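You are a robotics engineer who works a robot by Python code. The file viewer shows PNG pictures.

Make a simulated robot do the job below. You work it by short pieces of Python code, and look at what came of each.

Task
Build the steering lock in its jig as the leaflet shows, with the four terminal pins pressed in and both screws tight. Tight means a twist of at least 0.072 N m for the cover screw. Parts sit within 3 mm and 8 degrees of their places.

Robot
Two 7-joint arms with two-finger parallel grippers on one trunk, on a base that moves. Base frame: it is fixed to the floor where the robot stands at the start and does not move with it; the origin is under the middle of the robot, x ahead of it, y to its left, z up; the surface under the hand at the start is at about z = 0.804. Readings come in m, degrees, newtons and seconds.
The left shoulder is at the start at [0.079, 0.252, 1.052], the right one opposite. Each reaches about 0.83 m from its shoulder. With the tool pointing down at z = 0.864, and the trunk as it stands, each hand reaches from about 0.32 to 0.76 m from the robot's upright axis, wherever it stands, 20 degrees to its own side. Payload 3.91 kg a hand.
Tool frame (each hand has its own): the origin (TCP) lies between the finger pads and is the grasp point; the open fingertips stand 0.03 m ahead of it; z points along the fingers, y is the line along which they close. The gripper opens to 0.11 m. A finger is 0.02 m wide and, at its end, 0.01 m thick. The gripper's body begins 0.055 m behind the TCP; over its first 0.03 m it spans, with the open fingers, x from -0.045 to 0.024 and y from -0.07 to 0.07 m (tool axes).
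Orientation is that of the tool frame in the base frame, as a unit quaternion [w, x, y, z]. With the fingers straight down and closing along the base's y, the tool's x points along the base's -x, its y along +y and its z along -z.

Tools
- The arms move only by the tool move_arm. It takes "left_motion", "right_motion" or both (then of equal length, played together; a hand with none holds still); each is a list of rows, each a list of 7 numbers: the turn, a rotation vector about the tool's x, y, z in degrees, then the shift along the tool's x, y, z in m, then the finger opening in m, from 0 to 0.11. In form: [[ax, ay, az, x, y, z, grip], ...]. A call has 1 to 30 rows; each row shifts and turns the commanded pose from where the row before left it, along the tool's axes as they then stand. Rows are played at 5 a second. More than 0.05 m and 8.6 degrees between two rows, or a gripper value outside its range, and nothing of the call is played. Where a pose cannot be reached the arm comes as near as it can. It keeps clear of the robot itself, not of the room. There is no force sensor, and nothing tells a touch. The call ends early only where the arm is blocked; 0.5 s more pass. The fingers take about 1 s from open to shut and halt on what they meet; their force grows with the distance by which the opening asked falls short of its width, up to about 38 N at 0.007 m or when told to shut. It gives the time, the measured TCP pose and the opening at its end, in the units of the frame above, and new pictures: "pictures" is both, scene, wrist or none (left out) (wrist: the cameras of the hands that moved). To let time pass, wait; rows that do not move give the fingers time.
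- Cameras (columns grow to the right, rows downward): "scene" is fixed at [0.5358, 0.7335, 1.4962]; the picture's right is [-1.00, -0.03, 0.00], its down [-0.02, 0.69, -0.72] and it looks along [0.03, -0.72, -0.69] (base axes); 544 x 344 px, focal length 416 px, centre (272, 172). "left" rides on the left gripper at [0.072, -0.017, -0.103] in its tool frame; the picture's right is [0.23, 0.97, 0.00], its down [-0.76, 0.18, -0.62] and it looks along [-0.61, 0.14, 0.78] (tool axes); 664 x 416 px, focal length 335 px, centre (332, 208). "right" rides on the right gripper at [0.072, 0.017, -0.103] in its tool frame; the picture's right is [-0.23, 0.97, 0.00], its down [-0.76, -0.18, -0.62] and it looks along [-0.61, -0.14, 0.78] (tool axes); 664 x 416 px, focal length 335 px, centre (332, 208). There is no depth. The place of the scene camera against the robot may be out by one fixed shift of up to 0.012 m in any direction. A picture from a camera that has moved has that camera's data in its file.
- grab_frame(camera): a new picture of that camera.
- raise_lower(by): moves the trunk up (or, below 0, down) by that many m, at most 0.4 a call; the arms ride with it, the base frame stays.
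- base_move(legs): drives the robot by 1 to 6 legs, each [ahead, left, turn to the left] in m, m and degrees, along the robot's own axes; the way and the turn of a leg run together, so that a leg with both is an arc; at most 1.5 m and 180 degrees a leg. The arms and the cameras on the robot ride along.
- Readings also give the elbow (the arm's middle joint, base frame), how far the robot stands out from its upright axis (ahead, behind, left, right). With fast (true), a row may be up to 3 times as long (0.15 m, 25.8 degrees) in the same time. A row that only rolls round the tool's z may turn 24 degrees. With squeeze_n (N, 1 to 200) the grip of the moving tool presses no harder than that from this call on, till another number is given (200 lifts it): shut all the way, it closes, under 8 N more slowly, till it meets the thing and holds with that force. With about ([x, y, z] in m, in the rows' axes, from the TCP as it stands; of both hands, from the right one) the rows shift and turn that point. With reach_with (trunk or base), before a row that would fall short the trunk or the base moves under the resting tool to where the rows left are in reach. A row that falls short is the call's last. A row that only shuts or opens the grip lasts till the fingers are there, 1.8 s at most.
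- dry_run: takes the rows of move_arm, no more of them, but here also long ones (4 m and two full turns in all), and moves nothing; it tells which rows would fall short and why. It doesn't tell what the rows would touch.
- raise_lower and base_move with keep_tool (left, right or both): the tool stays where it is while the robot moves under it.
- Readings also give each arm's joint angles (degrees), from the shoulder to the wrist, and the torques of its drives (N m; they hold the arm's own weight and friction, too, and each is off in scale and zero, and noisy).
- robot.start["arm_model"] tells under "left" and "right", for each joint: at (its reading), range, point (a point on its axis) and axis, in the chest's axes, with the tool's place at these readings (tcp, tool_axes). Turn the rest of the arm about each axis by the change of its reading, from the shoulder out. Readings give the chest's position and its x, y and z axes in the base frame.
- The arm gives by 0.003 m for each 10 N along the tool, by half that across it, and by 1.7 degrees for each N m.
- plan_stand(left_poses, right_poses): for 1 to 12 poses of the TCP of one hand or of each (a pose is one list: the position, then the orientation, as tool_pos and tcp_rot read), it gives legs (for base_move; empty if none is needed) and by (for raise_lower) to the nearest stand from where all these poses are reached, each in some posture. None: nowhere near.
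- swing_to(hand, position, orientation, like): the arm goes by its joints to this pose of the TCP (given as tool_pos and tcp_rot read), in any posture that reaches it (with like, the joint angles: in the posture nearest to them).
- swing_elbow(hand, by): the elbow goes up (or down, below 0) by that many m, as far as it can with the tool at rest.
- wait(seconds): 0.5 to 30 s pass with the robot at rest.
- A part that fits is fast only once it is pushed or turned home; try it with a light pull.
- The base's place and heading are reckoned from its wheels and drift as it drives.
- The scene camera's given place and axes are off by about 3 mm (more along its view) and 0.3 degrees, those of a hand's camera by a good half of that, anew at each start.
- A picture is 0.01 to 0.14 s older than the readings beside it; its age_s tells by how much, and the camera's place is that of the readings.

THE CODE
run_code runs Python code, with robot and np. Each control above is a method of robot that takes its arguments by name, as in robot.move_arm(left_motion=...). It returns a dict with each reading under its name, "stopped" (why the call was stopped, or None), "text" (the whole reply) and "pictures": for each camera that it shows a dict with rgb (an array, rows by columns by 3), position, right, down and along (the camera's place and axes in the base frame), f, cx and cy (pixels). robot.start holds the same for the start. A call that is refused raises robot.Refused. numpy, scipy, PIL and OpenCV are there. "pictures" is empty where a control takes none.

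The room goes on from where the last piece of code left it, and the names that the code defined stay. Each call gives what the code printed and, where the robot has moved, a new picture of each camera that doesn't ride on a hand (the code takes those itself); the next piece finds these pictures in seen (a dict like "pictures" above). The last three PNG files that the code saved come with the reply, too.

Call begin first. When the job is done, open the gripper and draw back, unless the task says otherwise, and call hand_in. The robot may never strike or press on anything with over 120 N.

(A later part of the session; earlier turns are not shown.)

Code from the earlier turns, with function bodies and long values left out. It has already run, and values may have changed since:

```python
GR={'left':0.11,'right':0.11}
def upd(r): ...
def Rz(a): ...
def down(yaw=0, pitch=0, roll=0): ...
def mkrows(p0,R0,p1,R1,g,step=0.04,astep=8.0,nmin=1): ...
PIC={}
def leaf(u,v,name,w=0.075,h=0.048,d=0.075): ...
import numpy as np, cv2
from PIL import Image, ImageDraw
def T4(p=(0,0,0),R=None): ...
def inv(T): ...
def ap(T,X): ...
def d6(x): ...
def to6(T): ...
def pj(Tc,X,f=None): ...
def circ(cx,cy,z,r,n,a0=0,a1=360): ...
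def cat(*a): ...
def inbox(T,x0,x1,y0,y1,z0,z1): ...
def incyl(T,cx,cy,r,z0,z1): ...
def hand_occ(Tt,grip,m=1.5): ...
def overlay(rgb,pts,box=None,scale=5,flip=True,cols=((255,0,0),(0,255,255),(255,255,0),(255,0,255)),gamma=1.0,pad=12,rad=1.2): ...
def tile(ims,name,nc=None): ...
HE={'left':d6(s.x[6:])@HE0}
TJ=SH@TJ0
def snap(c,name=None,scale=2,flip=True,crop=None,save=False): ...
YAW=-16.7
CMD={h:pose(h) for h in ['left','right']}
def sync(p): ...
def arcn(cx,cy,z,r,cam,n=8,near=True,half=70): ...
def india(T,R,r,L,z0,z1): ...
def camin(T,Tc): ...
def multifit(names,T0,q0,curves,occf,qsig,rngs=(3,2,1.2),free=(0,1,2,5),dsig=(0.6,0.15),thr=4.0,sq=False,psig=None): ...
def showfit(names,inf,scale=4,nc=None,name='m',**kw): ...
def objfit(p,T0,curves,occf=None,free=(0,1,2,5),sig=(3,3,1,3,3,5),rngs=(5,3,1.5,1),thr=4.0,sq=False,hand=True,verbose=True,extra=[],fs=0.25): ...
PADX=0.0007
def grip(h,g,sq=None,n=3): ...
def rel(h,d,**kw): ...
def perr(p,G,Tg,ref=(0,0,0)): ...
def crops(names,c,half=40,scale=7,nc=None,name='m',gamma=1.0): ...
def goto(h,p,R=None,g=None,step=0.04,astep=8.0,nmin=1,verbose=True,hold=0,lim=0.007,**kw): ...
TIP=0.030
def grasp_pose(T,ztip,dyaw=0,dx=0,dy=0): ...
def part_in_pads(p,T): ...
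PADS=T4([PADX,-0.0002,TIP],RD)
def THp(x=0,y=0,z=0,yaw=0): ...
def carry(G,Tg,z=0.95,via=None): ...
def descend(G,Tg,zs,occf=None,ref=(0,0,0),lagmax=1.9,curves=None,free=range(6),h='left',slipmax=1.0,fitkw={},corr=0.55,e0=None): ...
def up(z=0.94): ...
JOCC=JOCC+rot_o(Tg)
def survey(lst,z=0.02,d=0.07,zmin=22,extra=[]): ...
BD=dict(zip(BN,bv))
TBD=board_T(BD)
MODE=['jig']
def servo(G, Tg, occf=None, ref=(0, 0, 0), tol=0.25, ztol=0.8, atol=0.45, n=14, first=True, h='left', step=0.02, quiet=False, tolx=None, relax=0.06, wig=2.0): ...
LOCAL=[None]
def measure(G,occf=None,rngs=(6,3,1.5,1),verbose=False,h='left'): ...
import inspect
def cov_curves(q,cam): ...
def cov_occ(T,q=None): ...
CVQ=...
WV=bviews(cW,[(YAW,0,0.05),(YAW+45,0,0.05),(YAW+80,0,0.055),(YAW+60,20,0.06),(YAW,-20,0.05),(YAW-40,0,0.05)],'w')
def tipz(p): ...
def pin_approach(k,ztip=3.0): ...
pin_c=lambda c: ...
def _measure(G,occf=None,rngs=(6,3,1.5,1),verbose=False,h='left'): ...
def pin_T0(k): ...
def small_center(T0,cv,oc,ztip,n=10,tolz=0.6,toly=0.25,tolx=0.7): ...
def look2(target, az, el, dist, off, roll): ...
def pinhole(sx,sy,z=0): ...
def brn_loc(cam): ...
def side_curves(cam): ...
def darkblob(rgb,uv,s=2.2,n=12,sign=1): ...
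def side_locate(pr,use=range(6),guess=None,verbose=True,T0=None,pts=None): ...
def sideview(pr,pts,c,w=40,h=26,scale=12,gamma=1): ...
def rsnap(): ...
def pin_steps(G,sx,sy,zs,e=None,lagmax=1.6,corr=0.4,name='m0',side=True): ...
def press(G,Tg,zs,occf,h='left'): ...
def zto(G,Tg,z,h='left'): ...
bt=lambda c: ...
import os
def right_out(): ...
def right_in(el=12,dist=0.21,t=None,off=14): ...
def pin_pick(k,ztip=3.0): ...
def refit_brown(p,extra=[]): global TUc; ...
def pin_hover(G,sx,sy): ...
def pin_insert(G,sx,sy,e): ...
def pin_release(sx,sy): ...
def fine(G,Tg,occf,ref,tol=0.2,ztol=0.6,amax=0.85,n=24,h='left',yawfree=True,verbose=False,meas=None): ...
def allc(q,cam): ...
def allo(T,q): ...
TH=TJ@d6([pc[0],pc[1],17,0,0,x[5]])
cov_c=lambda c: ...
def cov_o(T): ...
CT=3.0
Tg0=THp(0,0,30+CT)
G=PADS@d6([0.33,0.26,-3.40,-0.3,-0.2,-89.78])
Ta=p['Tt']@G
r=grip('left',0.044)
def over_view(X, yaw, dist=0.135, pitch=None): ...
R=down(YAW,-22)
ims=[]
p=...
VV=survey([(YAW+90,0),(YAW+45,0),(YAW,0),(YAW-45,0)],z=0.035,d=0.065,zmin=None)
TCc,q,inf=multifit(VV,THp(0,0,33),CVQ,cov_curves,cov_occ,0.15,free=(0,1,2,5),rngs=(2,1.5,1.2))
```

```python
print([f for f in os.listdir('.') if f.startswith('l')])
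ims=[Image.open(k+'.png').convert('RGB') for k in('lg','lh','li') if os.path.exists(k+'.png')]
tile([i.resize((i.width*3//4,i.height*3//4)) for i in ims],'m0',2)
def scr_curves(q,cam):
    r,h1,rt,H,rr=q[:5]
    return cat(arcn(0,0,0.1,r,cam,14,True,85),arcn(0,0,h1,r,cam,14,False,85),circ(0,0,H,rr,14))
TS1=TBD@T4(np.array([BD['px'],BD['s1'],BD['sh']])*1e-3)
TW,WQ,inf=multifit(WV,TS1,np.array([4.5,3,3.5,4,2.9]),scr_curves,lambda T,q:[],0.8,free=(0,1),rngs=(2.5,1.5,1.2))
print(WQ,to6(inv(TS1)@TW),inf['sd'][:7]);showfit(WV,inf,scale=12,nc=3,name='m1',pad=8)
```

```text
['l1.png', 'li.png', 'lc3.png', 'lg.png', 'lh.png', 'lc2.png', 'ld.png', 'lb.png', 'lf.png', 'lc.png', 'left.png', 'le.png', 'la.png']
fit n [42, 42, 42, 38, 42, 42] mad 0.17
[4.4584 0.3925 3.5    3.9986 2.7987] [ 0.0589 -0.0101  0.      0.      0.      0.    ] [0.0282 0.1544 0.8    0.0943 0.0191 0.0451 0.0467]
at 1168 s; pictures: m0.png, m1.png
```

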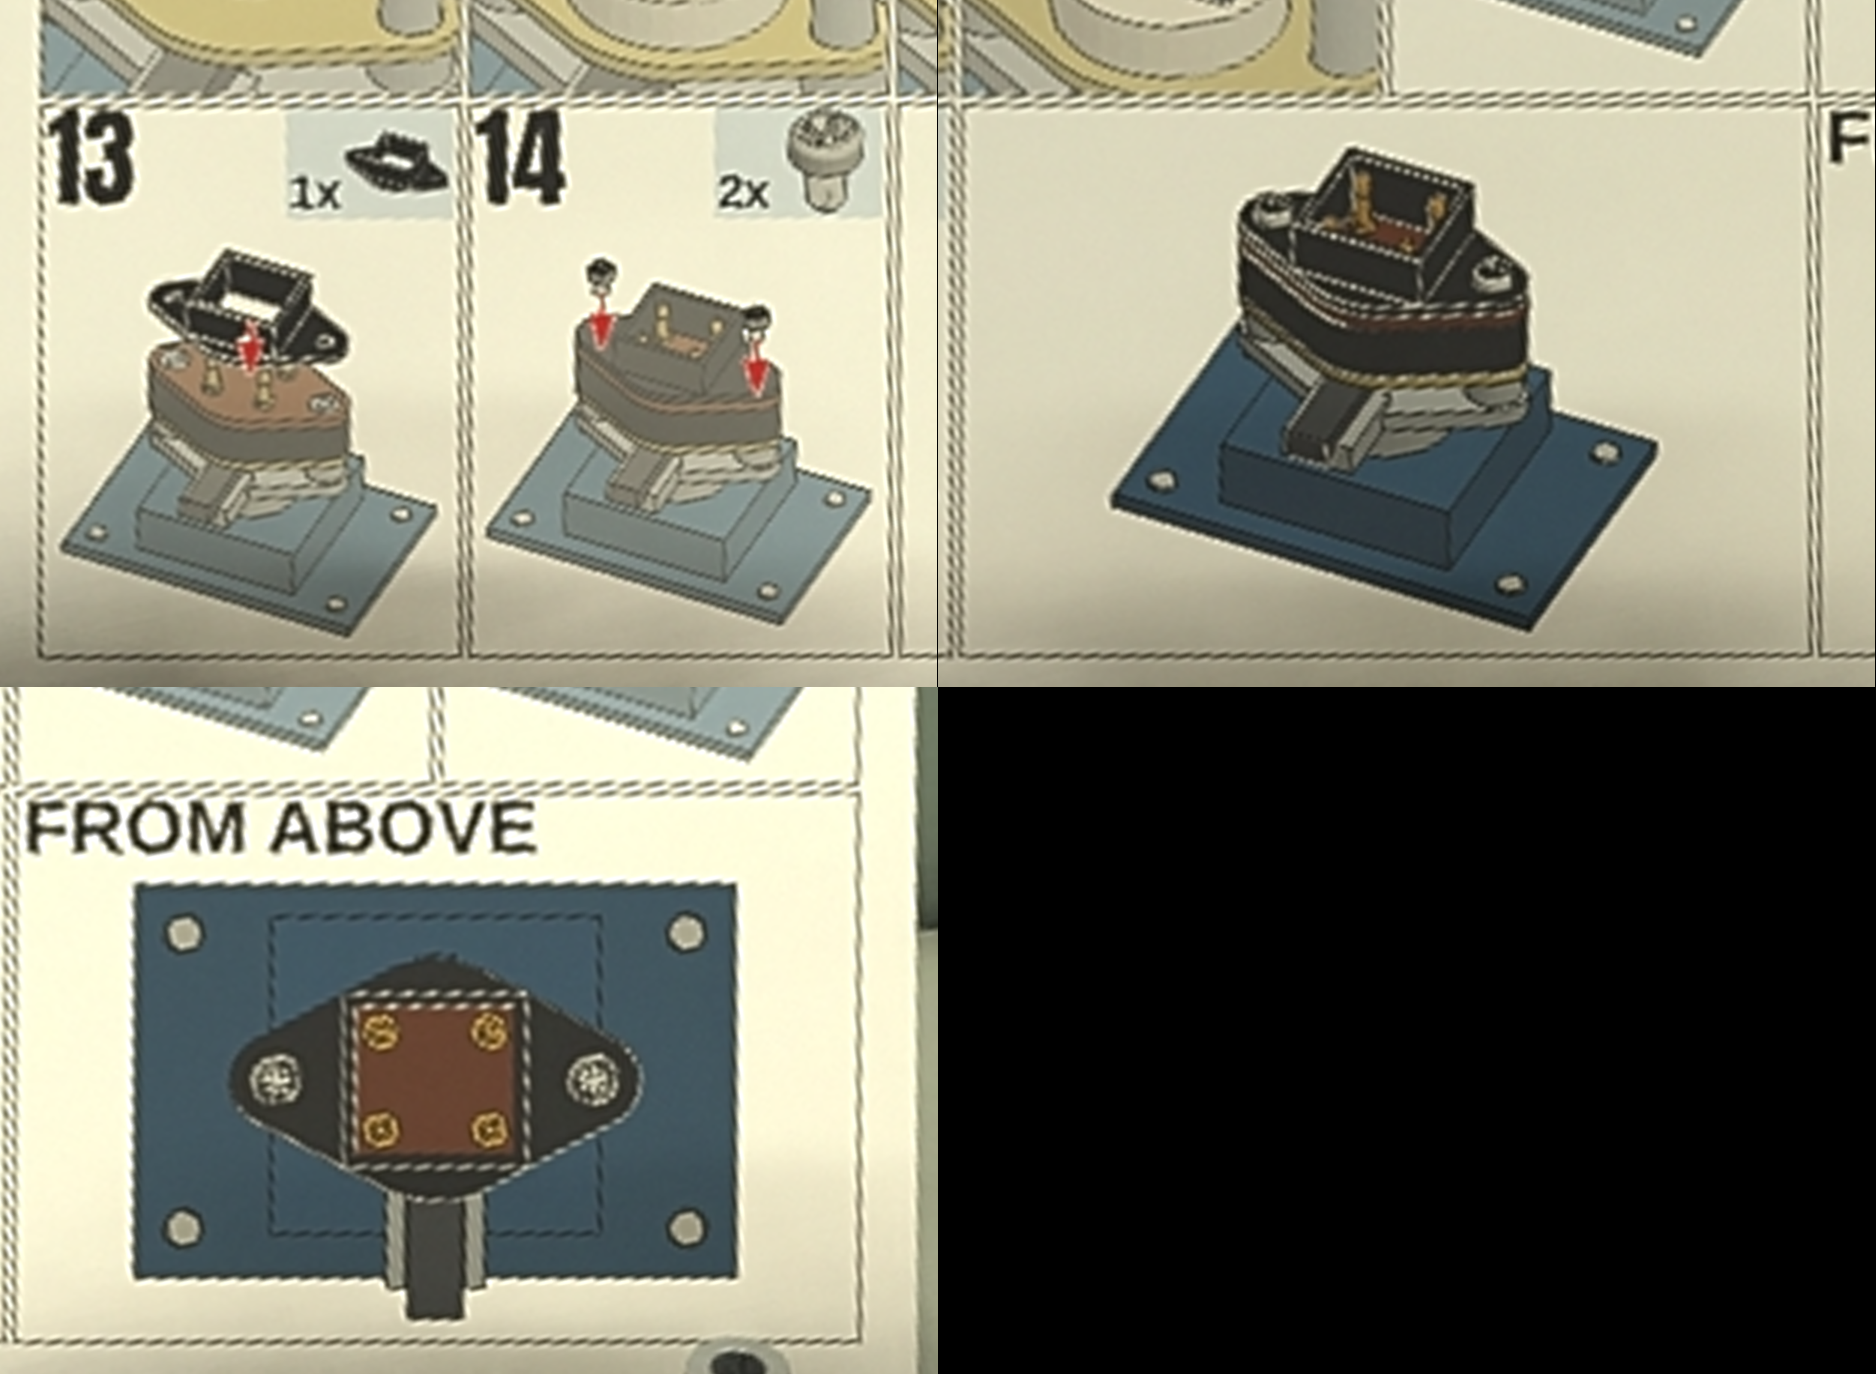

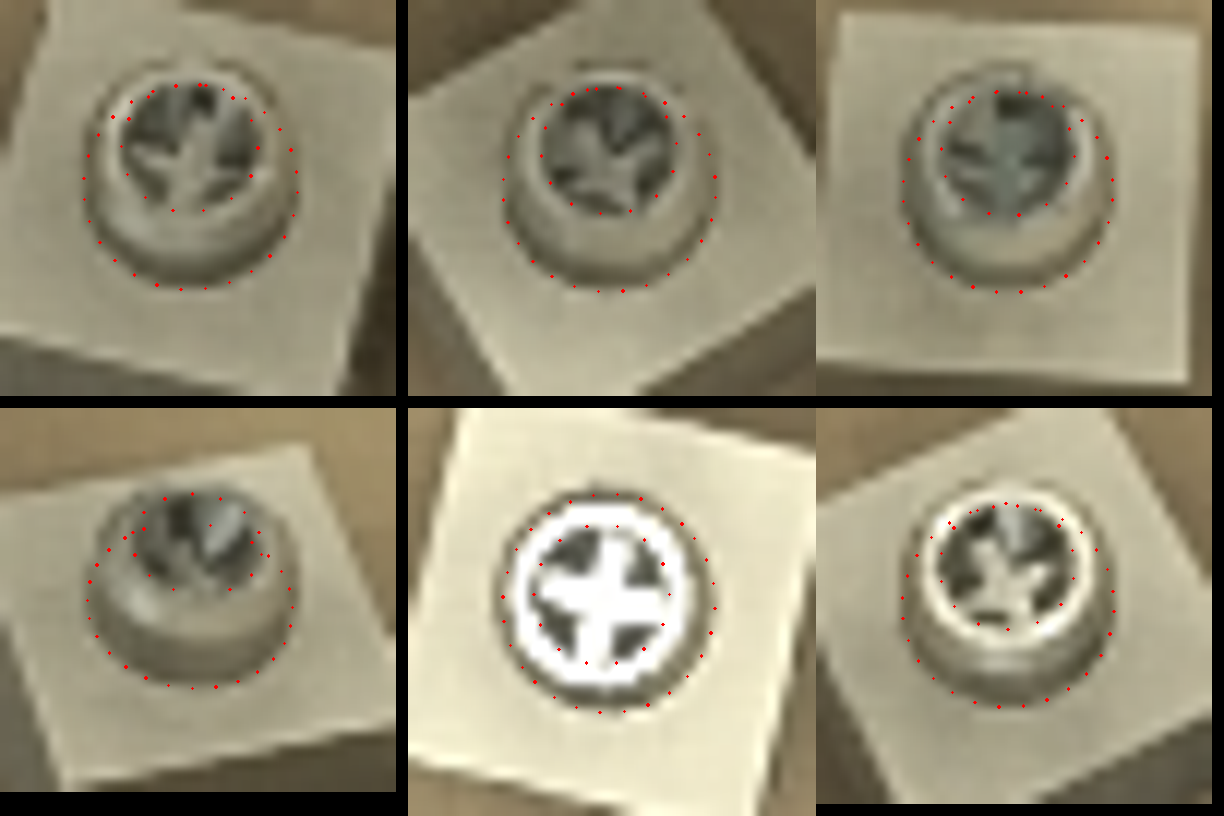

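```python
def scr_c(cam): return cat(arcn(0,0,0.1,4.46,cam,14,True,85),circ(0,0,4.0,2.8,14))
def scr_o(T): return [incyl(T,0,0,4.9,-0.3,4.3),incyl(T,0,0,2.6,-8,0)]
def scr_T0(k): return TBD@T4(np.array([BD['px'],BD['s%d'%k],BD['sh']])*1e-3)
def small_center(T0,cv,oc,ztip,n=12,tolz=0.6,toly=0.25,tolx=0.7,fwd=0):
    G0=PADS@d6([fwd,0.17,-ztip,0,0,0]);T=T0
    for it in range(n):
        p=measure(None);sync(p)
        T,inf=objfit(p,T0,cv,oc,free=(0,1),sig=(1,1,1,1,1,1),rngs=(2,1.5,1),verbose=False)
        e=part_in_pads(p,T);print('in pads',np.round(e,2),inf['n'],'mad %.2f'%inf['mad'],'board mad %.2f'%p['inf']['mad'],'read tip %.2f'%((p['tp'][2]-TIP-T0[2,3])*1e3))
        if abs(e[1]-0.17)<toly*(1+0.1*it) and abs(e[0]-fwd)<tolx and abs(e[2]+ztip)<tolz and np.abs(e[3:5]).max()<0.55 or it==n-1:break
        Tt=T@inv(G0);Rn=Tt[:3,:3] if np.abs(e[3:]).max()>0.45 else CMD['left'][1]
        P=ap(T@inv(G0),[PADX,0,TIP])-Rn@np.array([PADX,0,TIP])
        if abs(e[2]+ztip)<tolz:P[2]=CMD['left'][0][2]
        goto('left',P,Rn,hold=1,verbose=False,step=0.005)
    return T,p,inf
def scr_approach(k,fwd,ztip=0.7):
    MODE[0]='board';LOCAL[0]=None;T0=scr_T0(k)
    P,R=grasp_pose(T0,40,0,dx=-fwd);up(0.945)
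    goto('left',[P[0],P[1],0.93],R,g=0.022,verbose=False,step=0.03)
    goto('left',P,R,hold=1,verbose=False)
    p=measure(None,verbose=True);sync(p)
    P,R=grasp_pose(T0,12,0,dx=-fwd);goto('left',P,R,g=0.022,hold=1,verbose=False)
    p=measure(None,verbose=True);sync(p)
    P,R=grasp_pose(T0,ztip+1.5,0,dx=-fwd);goto('left',P,R,hold=1,verbose=False,step=0.008)
    T,p,inf=small_center(T0,scr_c,None,ztip,tolz=0.55,fwd=fwd)
    tile([overlay(p['rgb'],[inf['uv']],scale=9,pad=28,gamma=0.8)],'m0')
    return T,p,inf
T,p,inf=scr_approach(1,2.5)
```

```text
board [ 0.42  0.96  0.69 -0.19 -0.25  0.02] n [312] mad 0.25 sd [0.07 0.06 0.05 0.03 0.06 0.01]
board [ 0.61 -0.25 -0.68  0.24  0.03  0.01] n [242] mad 0.24 sd [0.07 0.05 0.04 0.04 0.09 0.01]
in pads [ 2.28 -0.67 -1.74 -0.15 -0.16  0.06] [27] mad 0.15 board mad 0.23 read tip 1.12
in pads [ 1.98  0.27 -1.65 -0.18 -0.18  0.03] [27] mad 0.11 board mad 0.24 read tip 1.72
in pads [ 2.88  0.54  0.39 -0.19 -0.22  0.04] [27] mad 0.09 board mad 0.23 read tip -0.28
in pads [ 2.39 -0.67 -0.62 -0.17 -0.2   0.08] [27] mad 0.18 board mad 0.23 read tip 0.92
in pads [ 2.8   0.61 -0.7  -0.19 -0.18  0.02] [27] mad 0.13 board mad 0.24 read tip -0.38
in pads [ 2.91  0.66 -0.63 -0.19 -0.17  0.04] [27] mad 0.12 board mad 0.24 read tip -0.48
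in pads [ 2.22 -0.53 -0.66 -0.19 -0.23  0.05] [26] mad 0.14 board mad 0.21 read tip 0.02
in pads [ 2.87  0.61 -0.67 -0.18 -0.17  0.02] [27] mad 0.14 board mad 0.22 read tip -0.38
in pads [ 1.99  0.42 -0.7  -0.18 -0.16  0.07] [27] mad 0.08 board mad 0.23 read tip 1.02
at 1178 s; pictures: scene, m0.png
```

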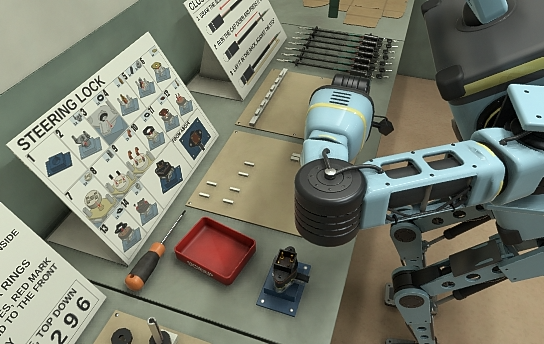

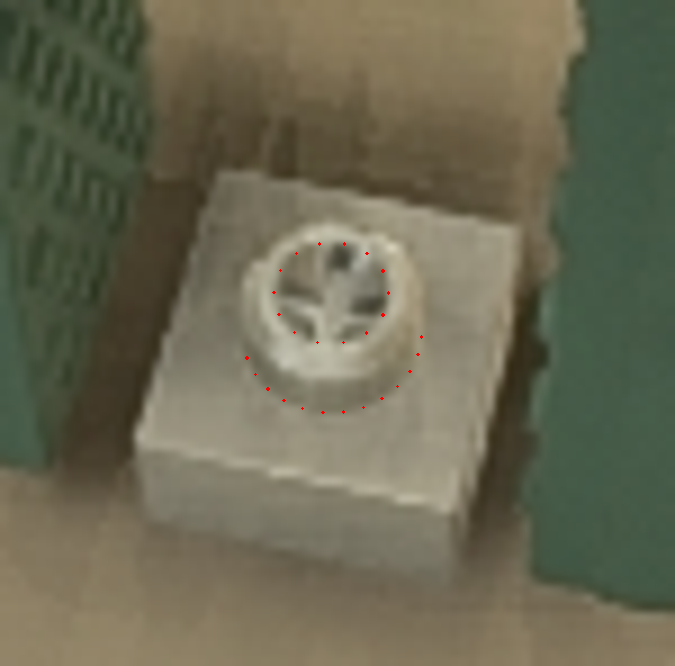

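```python
def scr_take(T,p,inf):
    x=part_in_pads(p,T)
    ims=[overlay(p['rgb'],[inf['uv']],scale=9,pad=20,gamma=0.8)]
    r=grip('left',0.0,sq=14)
    assert 0.006<r['left_grip_width']<0.0105
    p1=snap('left','g0');ims.append(overlay(p1['rgb'],[inf['uv']],scale=9,pad=20,gamma=0.7))
    rel('left',(0,0,10),hold=1,nmin=4,verbose=False);rel('left',(0,0,25),hold=1,step=0.02,verbose=False)
    p=snap('left','g1');G=PADS@d6([x[0],0.17,x[2],0,0,0])
    Ta,i2=objfit(p,p['Tt']@G,scr_c,None,free=(0,1),sig=(.5,.5,.4,2,2,1),rngs=(2,1.2),hand=False,extra=hand_occ(p['Tt'],p['grip'],0.0));print(np.round(part_in_pads(p,Ta),2),p['grip'])
    ims.append(overlay(p['rgb'],[inf['uv'],i2['uv']],scale=9,pad=20,gamma=0.7));tile(ims,'m0')
    return G,inv(p['Tt'])@Ta
G,G2=scr_take(T,p,inf)
```

```text
grip 0.016 None
Traceback (most recent call last):
  File "code161", line 12, in <module>
    G,G2=scr_take(T,p,inf)
         ~~~~~~~~^^^^^^^^^
  File "code161", line 5, in scr_take
    assert 0.006<r['left_grip_width']<0.0105
           ^^^^^^^^^^^^^^^^^^^^^^^^^^^^^^^^^
AssertionError
at 1179 s; pictures: scene
```

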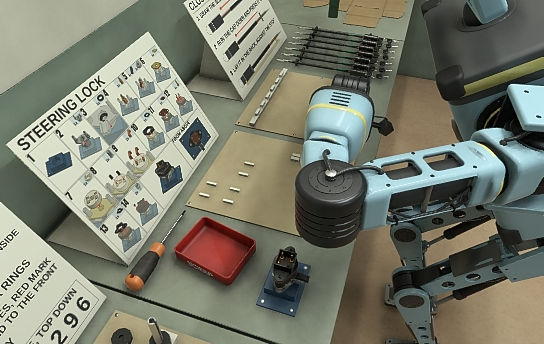

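```python
grip('left',0.022)
rel('left',(0,0,1.0),hold=1,verbose=False)
T,p,inf=small_center(scr_T0(1),scr_c,None,1.65,tolz=0.4,fwd=2.5)
G,G2=scr_take(T,p,inf)
```

```text
grip 0.0226 None
in pads [ 2.42 -0.65 -1.73  0.2  -0.07  0.21] [28] mad 0.11 board mad 0.22 read tip 1.42
in pads [ 2.09  0.25 -1.82  0.19 -0.05  0.18] [27] mad 0.11 board mad 0.25 read tip 1.92
grip 0.0082 None
objfit [-0.1   0.05] sd [0.06 0.07] n [16] mad 0.27
[ 1.99  0.22 -1.82  0.    0.    0.  ] 0.0082
at 1185 s; pictures: scene, m0.png
```

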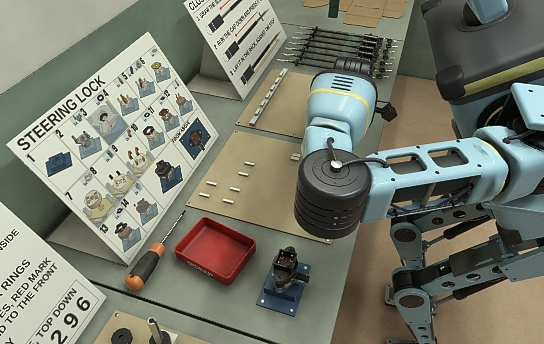

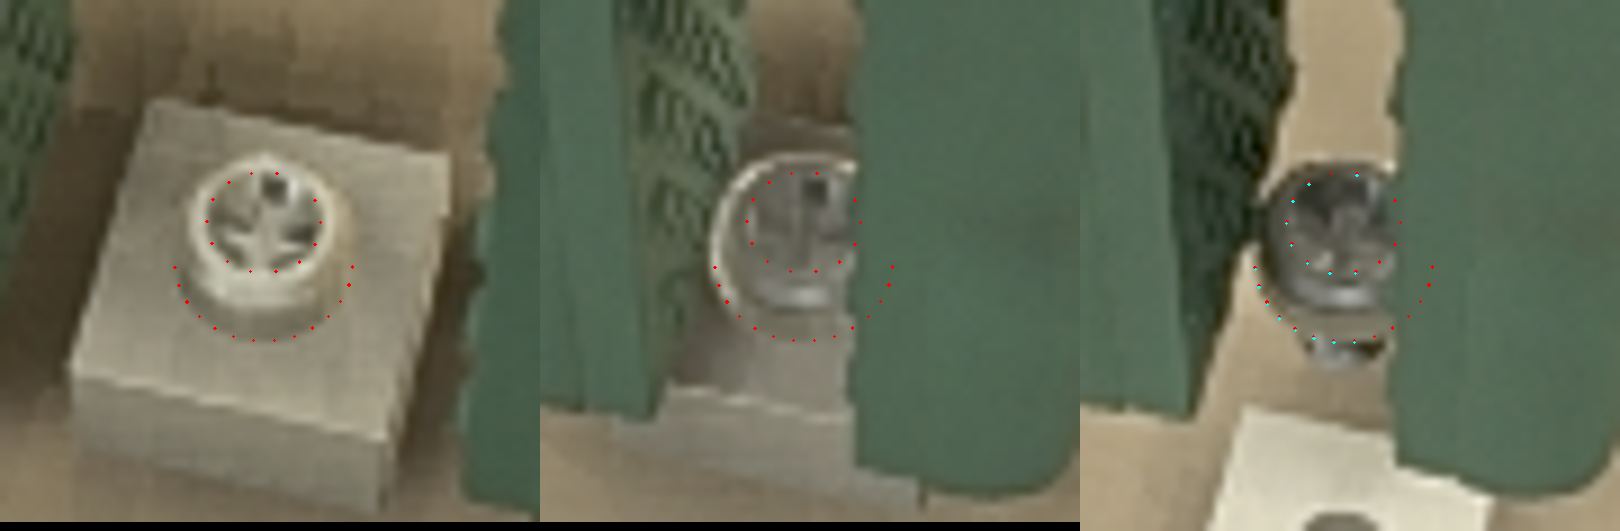

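```python
SL=7.0
def scr_T(s,z,yaw=90): return TCc@T4(np.array([0,s*29,z])*1e-3,Rz(yaw))
SCROCC=[]
def refit_cover(p,extra=[]):
    global TCc
    T,inf=objfit(p,TCc,cov_c,cov_occ,free=(0,1,5),sig=(.6,.6,1,1,1,.6),extra=SCROCC+extra,rngs=(2.5,1.5,1),verbose=False)
    print('cover in TH',np.round(to6(inv(TH)@T),2),inf['n'],'mad %.2f'%inf['mad']);TCc=T;return inf
def scr_hover(G,s):
    MODE[0]='jig';LOCAL[0]=None
    carry(G,scr_T(s,30),z=0.945)
    p,e=servo(G,scr_T(s,34),scr_o,n=2,tol=1,quiet=True)
    T,inf=objfit(p,TCc,cov_c,cov_occ,free=(0,1,5),sig=(.6,.6,1,1,1,.6),extra=SCROCC+scr_o(p['Tt']@G),rngs=(2.5,1.5,1))
    p,e=servo(G,scr_T(s,20),scr_o,n=2,tol=1,quiet=True,step=0.008)
    LOCAL[0]=(TCc,cov_c,SCROCC+cov_occ(TCc))
    p,e=servo(G,scr_T(s,SL+2.2),scr_o,tol=0.25,ztol=0.7,atol=0.5,quiet=True,step=0.006,wig=1.0,relax=0.05);print('local',p['lshift'],p['linf']['n'],p['linf']['mad'])
    scr_show(p,G,s,'m1')
    return p,e
def scr_img(p,G,s,scale=9,pad=22):
    Ta=p['Tt']@G
    return overlay(p['rgb'],[pj(p['Tc'],ap(scr_T(s,0),circ(0,0,0,2.9,20)[:,0])),pj(p['Tc'],ap(Ta,cat(scr_c(camin(Ta,p['Tc'])),arcn(0,0,-SL,2.2,camin(Ta,p['Tc']),8))[:,0]))],scale=scale,pad=pad,gamma=0.6)
def scr_show(p,G,s,name): tile([scr_img(p,G,s,9,45)],name)
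G=PADS@d6([2.03,0.2,-1.82,0,0,0])
p,e=scr_hover(G,-1)
```

```text
servo 1 [ 0.19 -1.13 -1.1   0.2  -0.07  0.01] n 126 mad 0.14
objfit [-0.03  0.47  0.13] sd [0.21 0.07 0.43] n [32] mad 0.41
 servo 0 [-0.85  0.29 -0.    0.03  0.1  -0.  ] n 123 mad 0.14
local weak [8] 0.1562181794800665
local weak [13] 0.16294745093847546
local weak [11] 0.16414496856229657
 servo 9 [-0.03  0.19 -0.41  0.1   0.07 -0.07] n 123 mad 0.13
local [-0.2911  0.2815  0.    ] [14] 0.0508025641332771
at 1198 s; pictures: scene, m1.png
```

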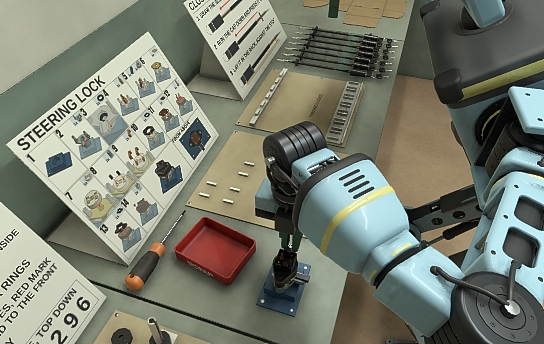

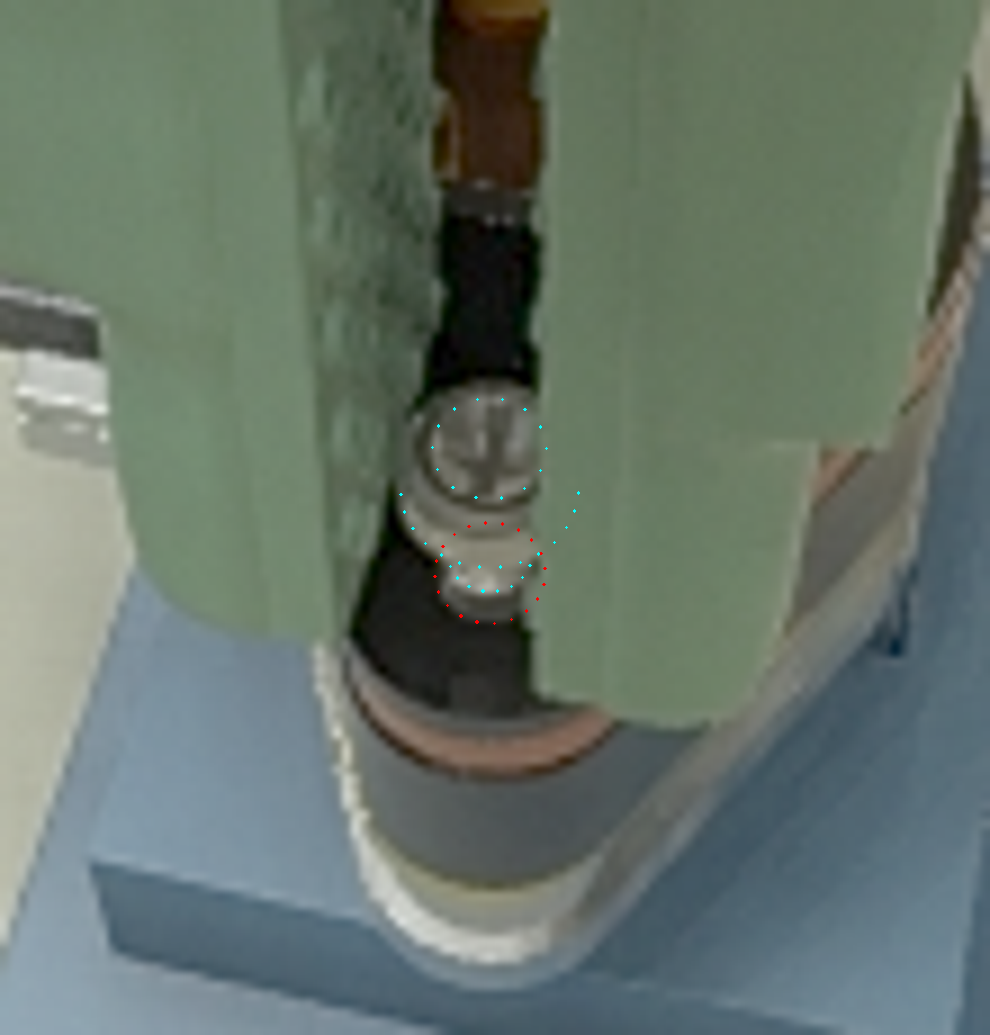

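```python
LOCAL[0]=None
def scr_steps(G,s,zs,lagmax=1.3,e=None):
    ims=[]
    for z in zs:
        p,e=descend(G,scr_T(s,0),[z],scr_o,e0=e,lagmax=lagmax,corr=0.6)
        ims.append(scr_img(p,G,s,9,16))
        if e[2]-z>lagmax:break
    tile(ims,'m0',4);return p,e
p,e=scr_steps(G,-1,[7.5,6.3,5.2,4.1,3.0,2.0,1.0])
```

```text
z cmd 7.5 is [-1.05  0.18  7.23  0.08  0.09 -0.02] lag -0.27  tq [11.04, -0.03, 7.59, 1.02]
 z cmd 6.3 is [-0.95  0.1   6.07  0.07  0.08 -0.08] lag -0.23  tq [11.39, 1.16, 7.65, 1.41]
 z cmd 5.2 is [ 0.75  0.69  5.13 -0.06  0.12 -0.06] lag -0.07  tq [11.03, 1.43, 7.61, 0.74]
 z cmd 4.1 is [-0.21  0.    3.91  0.02  0.05 -0.09] lag -0.19  tq [11.54, 1.43, 7.77, 1.41]
 z cmd 3.0 is [-0.36  0.12  3.9  -0.05 -0.02 -0.1 ] lag 0.90  tq [10.31, 1.67, 7.06, 0.71]
 z cmd 2.0 is [-0.35  0.45  3.59 -0.15 -0.04 -0.09] lag 1.59  tq [9.81, 1.86, 6.37, 0.52]
 -> contact
at 1201 s; pictures: scene, m0.png
```

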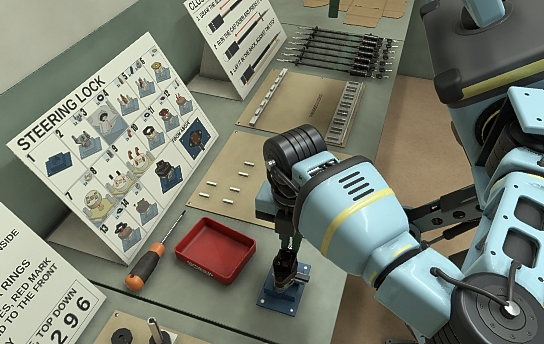

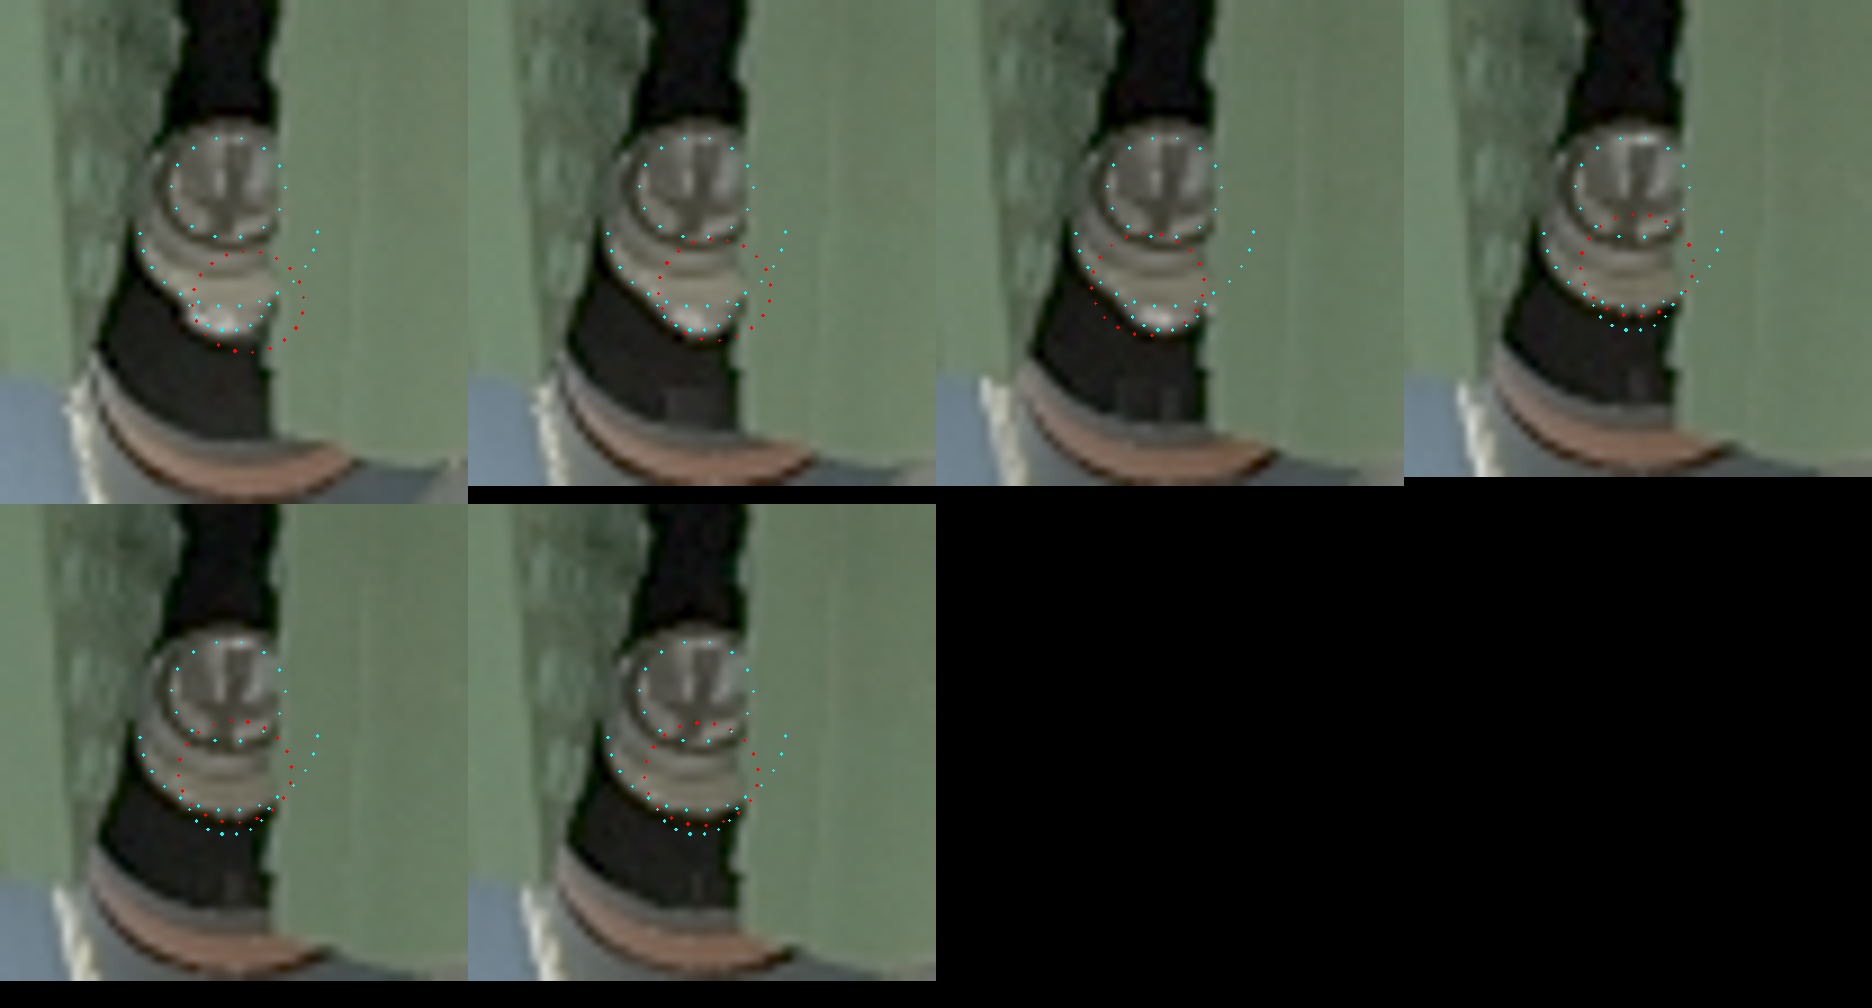

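```python
Tg=scr_T(-1,0)
def scr_try(G,s,dx,dy,tol=0.3):
    Tg=scr_T(s,0);Tg=T4(TJ[:3,:3]@np.array([dx,dy,0])*1e-3)@Tg
    zto(G,Tg,4.8)
    p,e=servo(G,Tg@T4([0,0,0.0048]),scr_o,tol=tol,ztol=0.7,atol=0.5,quiet=True,first=False,wig=0,relax=0.05,n=10)
    return scr_steps(G,s,[3.4,2.4,1.4],lagmax=1.3)
p,e=scr_try(G,-1,0.2,-0.1)
```

```text
servo 8 [-0.14  0.2  -0.27 -0.03  0.1  -0.05] n 124 mad 0.15
 z cmd 3.4 is [ 0.23 -0.05  3.73 -0.12  0.07 -0.06] lag 0.33  tq [11.4, 0.48, 7.12, 1.07]
 z cmd 2.4 is [ 0.29 -0.08  3.68 -0.1   0.06 -0.04] lag 1.28  tq [10.89, 0.37, 6.73, 1.21]
 z cmd 1.4 is [ 0.31 -0.16  3.69 -0.05  0.03 -0.02] lag 2.29  tq [9.96, 0.39, 6.73, 0.84]
 -> contact
at 1208 s; pictures: scene, m0.png
```

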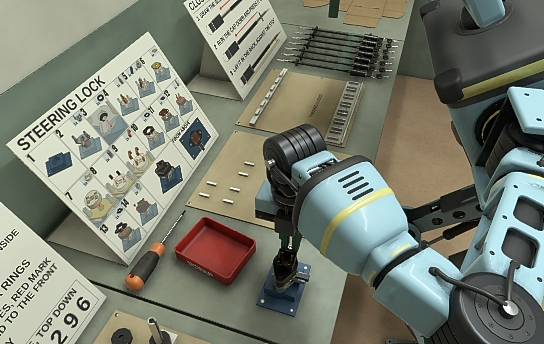

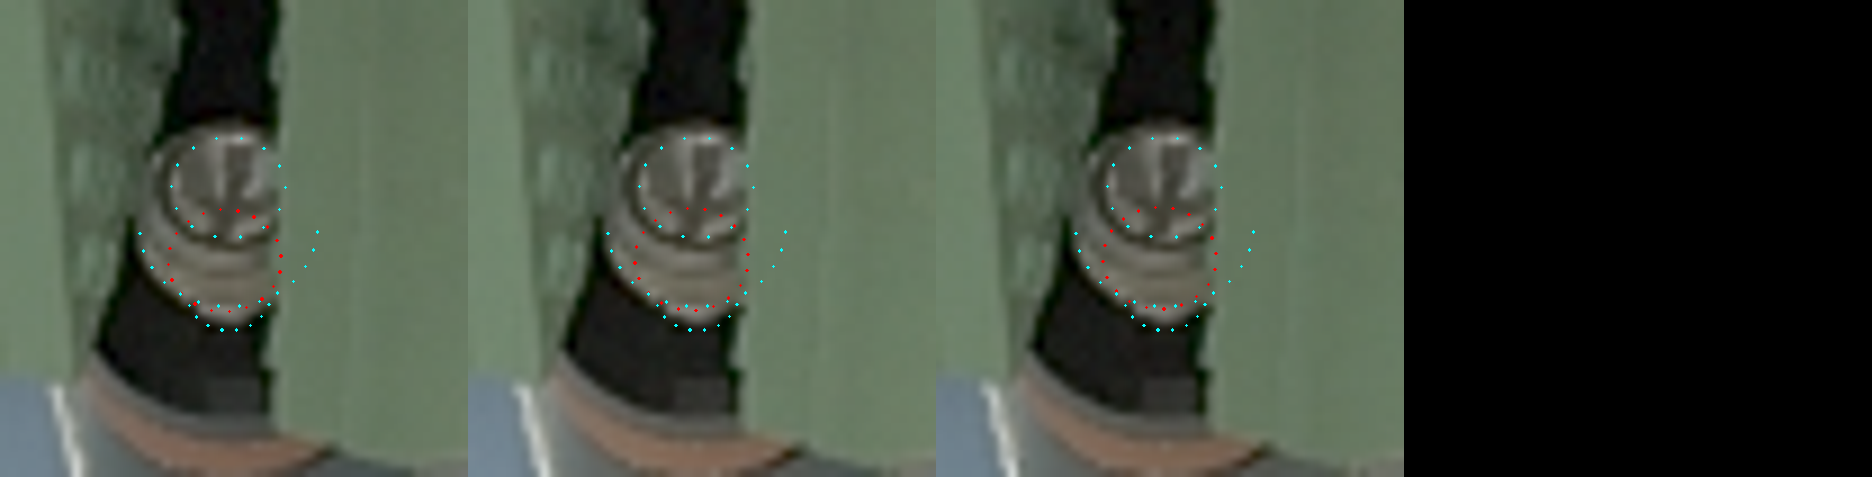

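```python
def turn_about(h,X,deg,step=6,**kw):
    P,R=CMD[h];n=max(1,int(np.ceil(abs(deg)/step)));rows=[];Pc,Rc=P,R
    for i in range(1,n+1):
        D=Rz(deg*i/n);Pn=X+D@(P-X);Rn=D@R
        rows+=mkrows(Pc,Rc,Pn,Rn,GR[h],1.0,100,1);Pc,Rc=Pn,Rn
    rows+=[[0,0,0,0,0,0,GR[h]]]
    r=upd(robot.move_arm(**{h+'_motion':rows},**kw));CMD[h]=(Pc,Rc)
    if r['stopped'] or 'out of reach' in r['text']: print('!!!',r['stopped'],r['text'][:300]);raise RuntimeError('short')
    return r
zto(G,Tg,2.6)
X=(T4(*CMD['left'])@G)[:3,3]
turn_about('left',X,-10,step=4)
p=measure(G,scr_o);print(np.round(perr(p,G,Tg),2))
zto(G,Tg,3.5)
r=grip('left',0.0135);assert r['left_grip_width']>0.0115
rel('left',(0,0,20),hold=1,step=0.008,verbose=False)
grip('left',0.06)
SCROCC+=[incyl(TCc,0,-29,5,0,8.3)]
VV=survey([(YAW+90,0),(YAW+45,0),(YAW,0),(YAW,30),(YAW+70,30)],z=0.04,d=0.062,zmin=None)
crops(VV,ap(TH,[0,-0.026,0.034]),half=40,scale=7,nc=3,name='m0',gamma=0.6)
```

```text
[ 0.02 -0.44  3.51 -0.19 -0.08 -9.56]
grip 0.013 None
grip 0.06 None
locate [-0.59 -0.47 -0.27 -0.09 -0.02  0.4 ] n [110] mad 0.14 sd [0.05 0.06 0.18 0.15 0.13 0.05]
locate [-0.06  0.69 -0.17  0.16 -0.12 -0.11] n [101] mad 0.12 sd [0.05 0.05 0.16 0.1  0.15 0.05]
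locate [ 1.28 -0.7  -0.33 -0.11 -0.18 -0.16] n [105] mad 0.13 sd [0.05 0.06 0.15 0.13 0.14 0.05]
locate [-1.06  0.2   0.15  0.24  0.1   0.13] n [54] mad 0.10 sd [0.17 0.08 0.19 0.1  0.25 0.13]
locate [ 0.05 -0.29 -0.65  0.08  0.19  0.25] n [31] mad 0.10 sd [0.18 0.47 0.25 0.28 0.27 0.16]
locate [ 0.42 -0.44 -0.87  0.12  0.18  0.13] n [32] mad 0.13 sd [0.18 0.46 0.26 0.27 0.27 0.16]
locate [-0.11 -0.11 -0.09  0.12  0.19  0.09] n [32] mad 0.11 sd [0.18 0.46 0.25 0.27 0.27 0.16]
locate [ 0.04 -0.29 -0.64  0.09  0.19  0.24] n [31] mad 0.10 sd [0.18 0.47 0.25 0.28 0.27 0.16]
BAD LOCATE 0.10127506923186062 [31] [ 0.7893 -1.4044  0.5797 -0.3401 -0.0557  0.1034]
Traceback (most recent call last):
  File "code166", line 19, in <module>
    VV=survey([(YAW+90,0),(YAW+45,0),(YAW,0),(YAW,30),(YAW+70,30)],z=0.04,d=0.062,zmin=None)
  File "code74", line 12, in survey
    p=measure(None,verbose=True);sync(p)
  File "code95", line 5, in measure
    p=_measure(G,occf,rngs,verbose,h)
  File "code131", line 15, in _measure
    print('BAD LOCATE',best['inf']['mad'],best['inf']['n'],to6(inv(Trd)@best['Tt']));raise RuntimeError('locate')
                                                                                     ^^^^^^^^^^^^^^^^^^^^^^^^^^^^
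RuntimeError: locate
at 1221 s; pictures: scene
```

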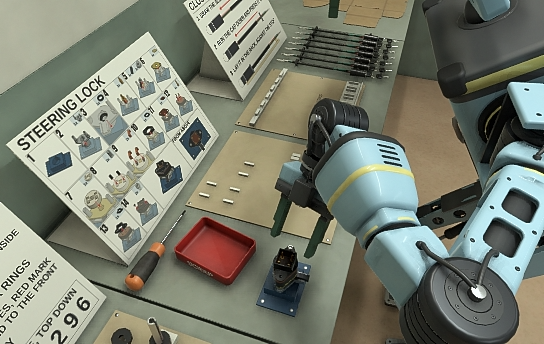

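```python
PIC['v4']=PIC['a'];VV=['v0','v1','v2','v3','v4']
TCc,q,inf=multifit(VV[:4],TCc,CVQ,cov_curves,lambda T,q:cov_occ(T,q)+SCROCC,0.1,free=(0,1,2,5),rngs=(2.5,1.5,1.2));print('cover in TH',to6(inv(TH)@TCc))
crops(VV,ap(TH,[0,-0.026,0.034]),half=40,scale=7,nc=3,name='m0',gamma=0.6)
```

```text
fit n [166, 166, 158, 159] mad 0.24
cover in TH [-0.2981 -1.1333 33.1516  0.      0.      1.1578]
at 1221 s; pictures: m0.png
```

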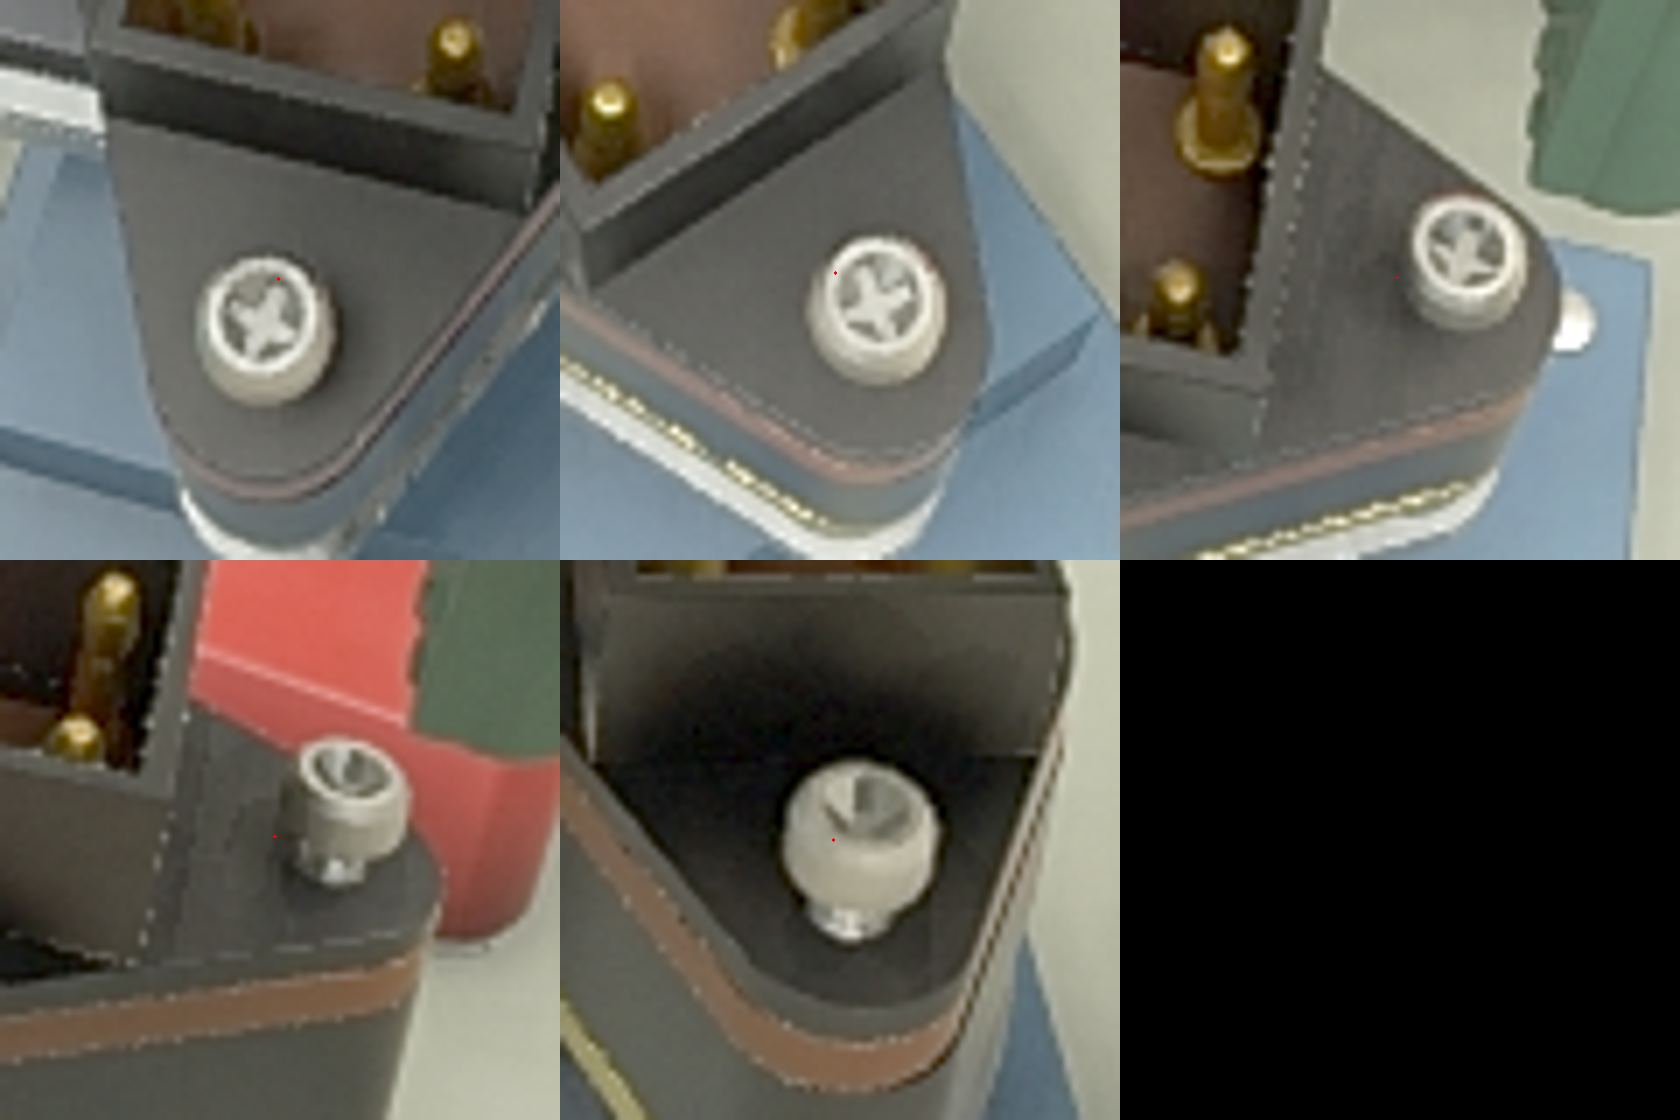

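```python
def scr_full(q,cam): return cat(arcn(0,0,0.1,4.46,cam,14,True,85),arcn(0,0,3.2,4.3,cam,12,False,75),circ(0,0,4.0,2.8,14))
TW1,q,inf=multifit(VV[:4],TCc@T4([0,-0.029,0.0037]),np.array([0.]),scr_full,lambda T,q:[],0.1,free=(0,1,2,3,4),rngs=(2.5,1.5,1.2));print('screw in cover',to6(inv(TCc)@TW1),'in TJ',to6(inv(TJ)@TW1),inf['sd'][1:6])
showfit(VV[:4],inf,scale=10,nc=4,name='m0',pad=8,gamma=0.7)
goto('left',ap(TH,[0,0,0.11]),down(YAW+20),verbose=False)
ims=[]
for s in(1,-1):
    p=over_view(ap(TH,[0,s*0.029,0.033]),YAW,0.175);PIC['o%d'%s]=p
    u,v=pj(p['Tc'],ap(TH,[0,s*0.029,0.031]))
    ims.append(overlay(p['rgb'],[pj(p['Tc'],ap(TH,circ(0,s*29,29.92,2.57,20)[:,0]))],box=(u-22,v-22,u+22,v+22),scale=16,gamma=0.6))
tile(ims,'m1')
```

```text
fit n [40, 40, 33, 34] mad 0.20
screw in cover [  0.0499 -29.2058   3.6153  -0.9506   0.1496   0.    ] in TJ [  0.1811 -29.7421  53.7669  -0.9513   0.1449   0.5684] [0.0719 0.0607 0.1292 0.7628 0.7516]
locate [-0.35  0.07 -0.67 -0.53  0.1  -0.09] n [145] mad 0.14 sd [0.06 0.07 0.13 0.15 0.16 0.04]
locate [ 0.54 -0.48 -0.19  0.22 -0.35  0.35] n [136] mad 0.22 sd [0.07 0.08 0.16 0.17 0.18 0.05]
at 1226 s; pictures: scene, m0.png, m1.png
```

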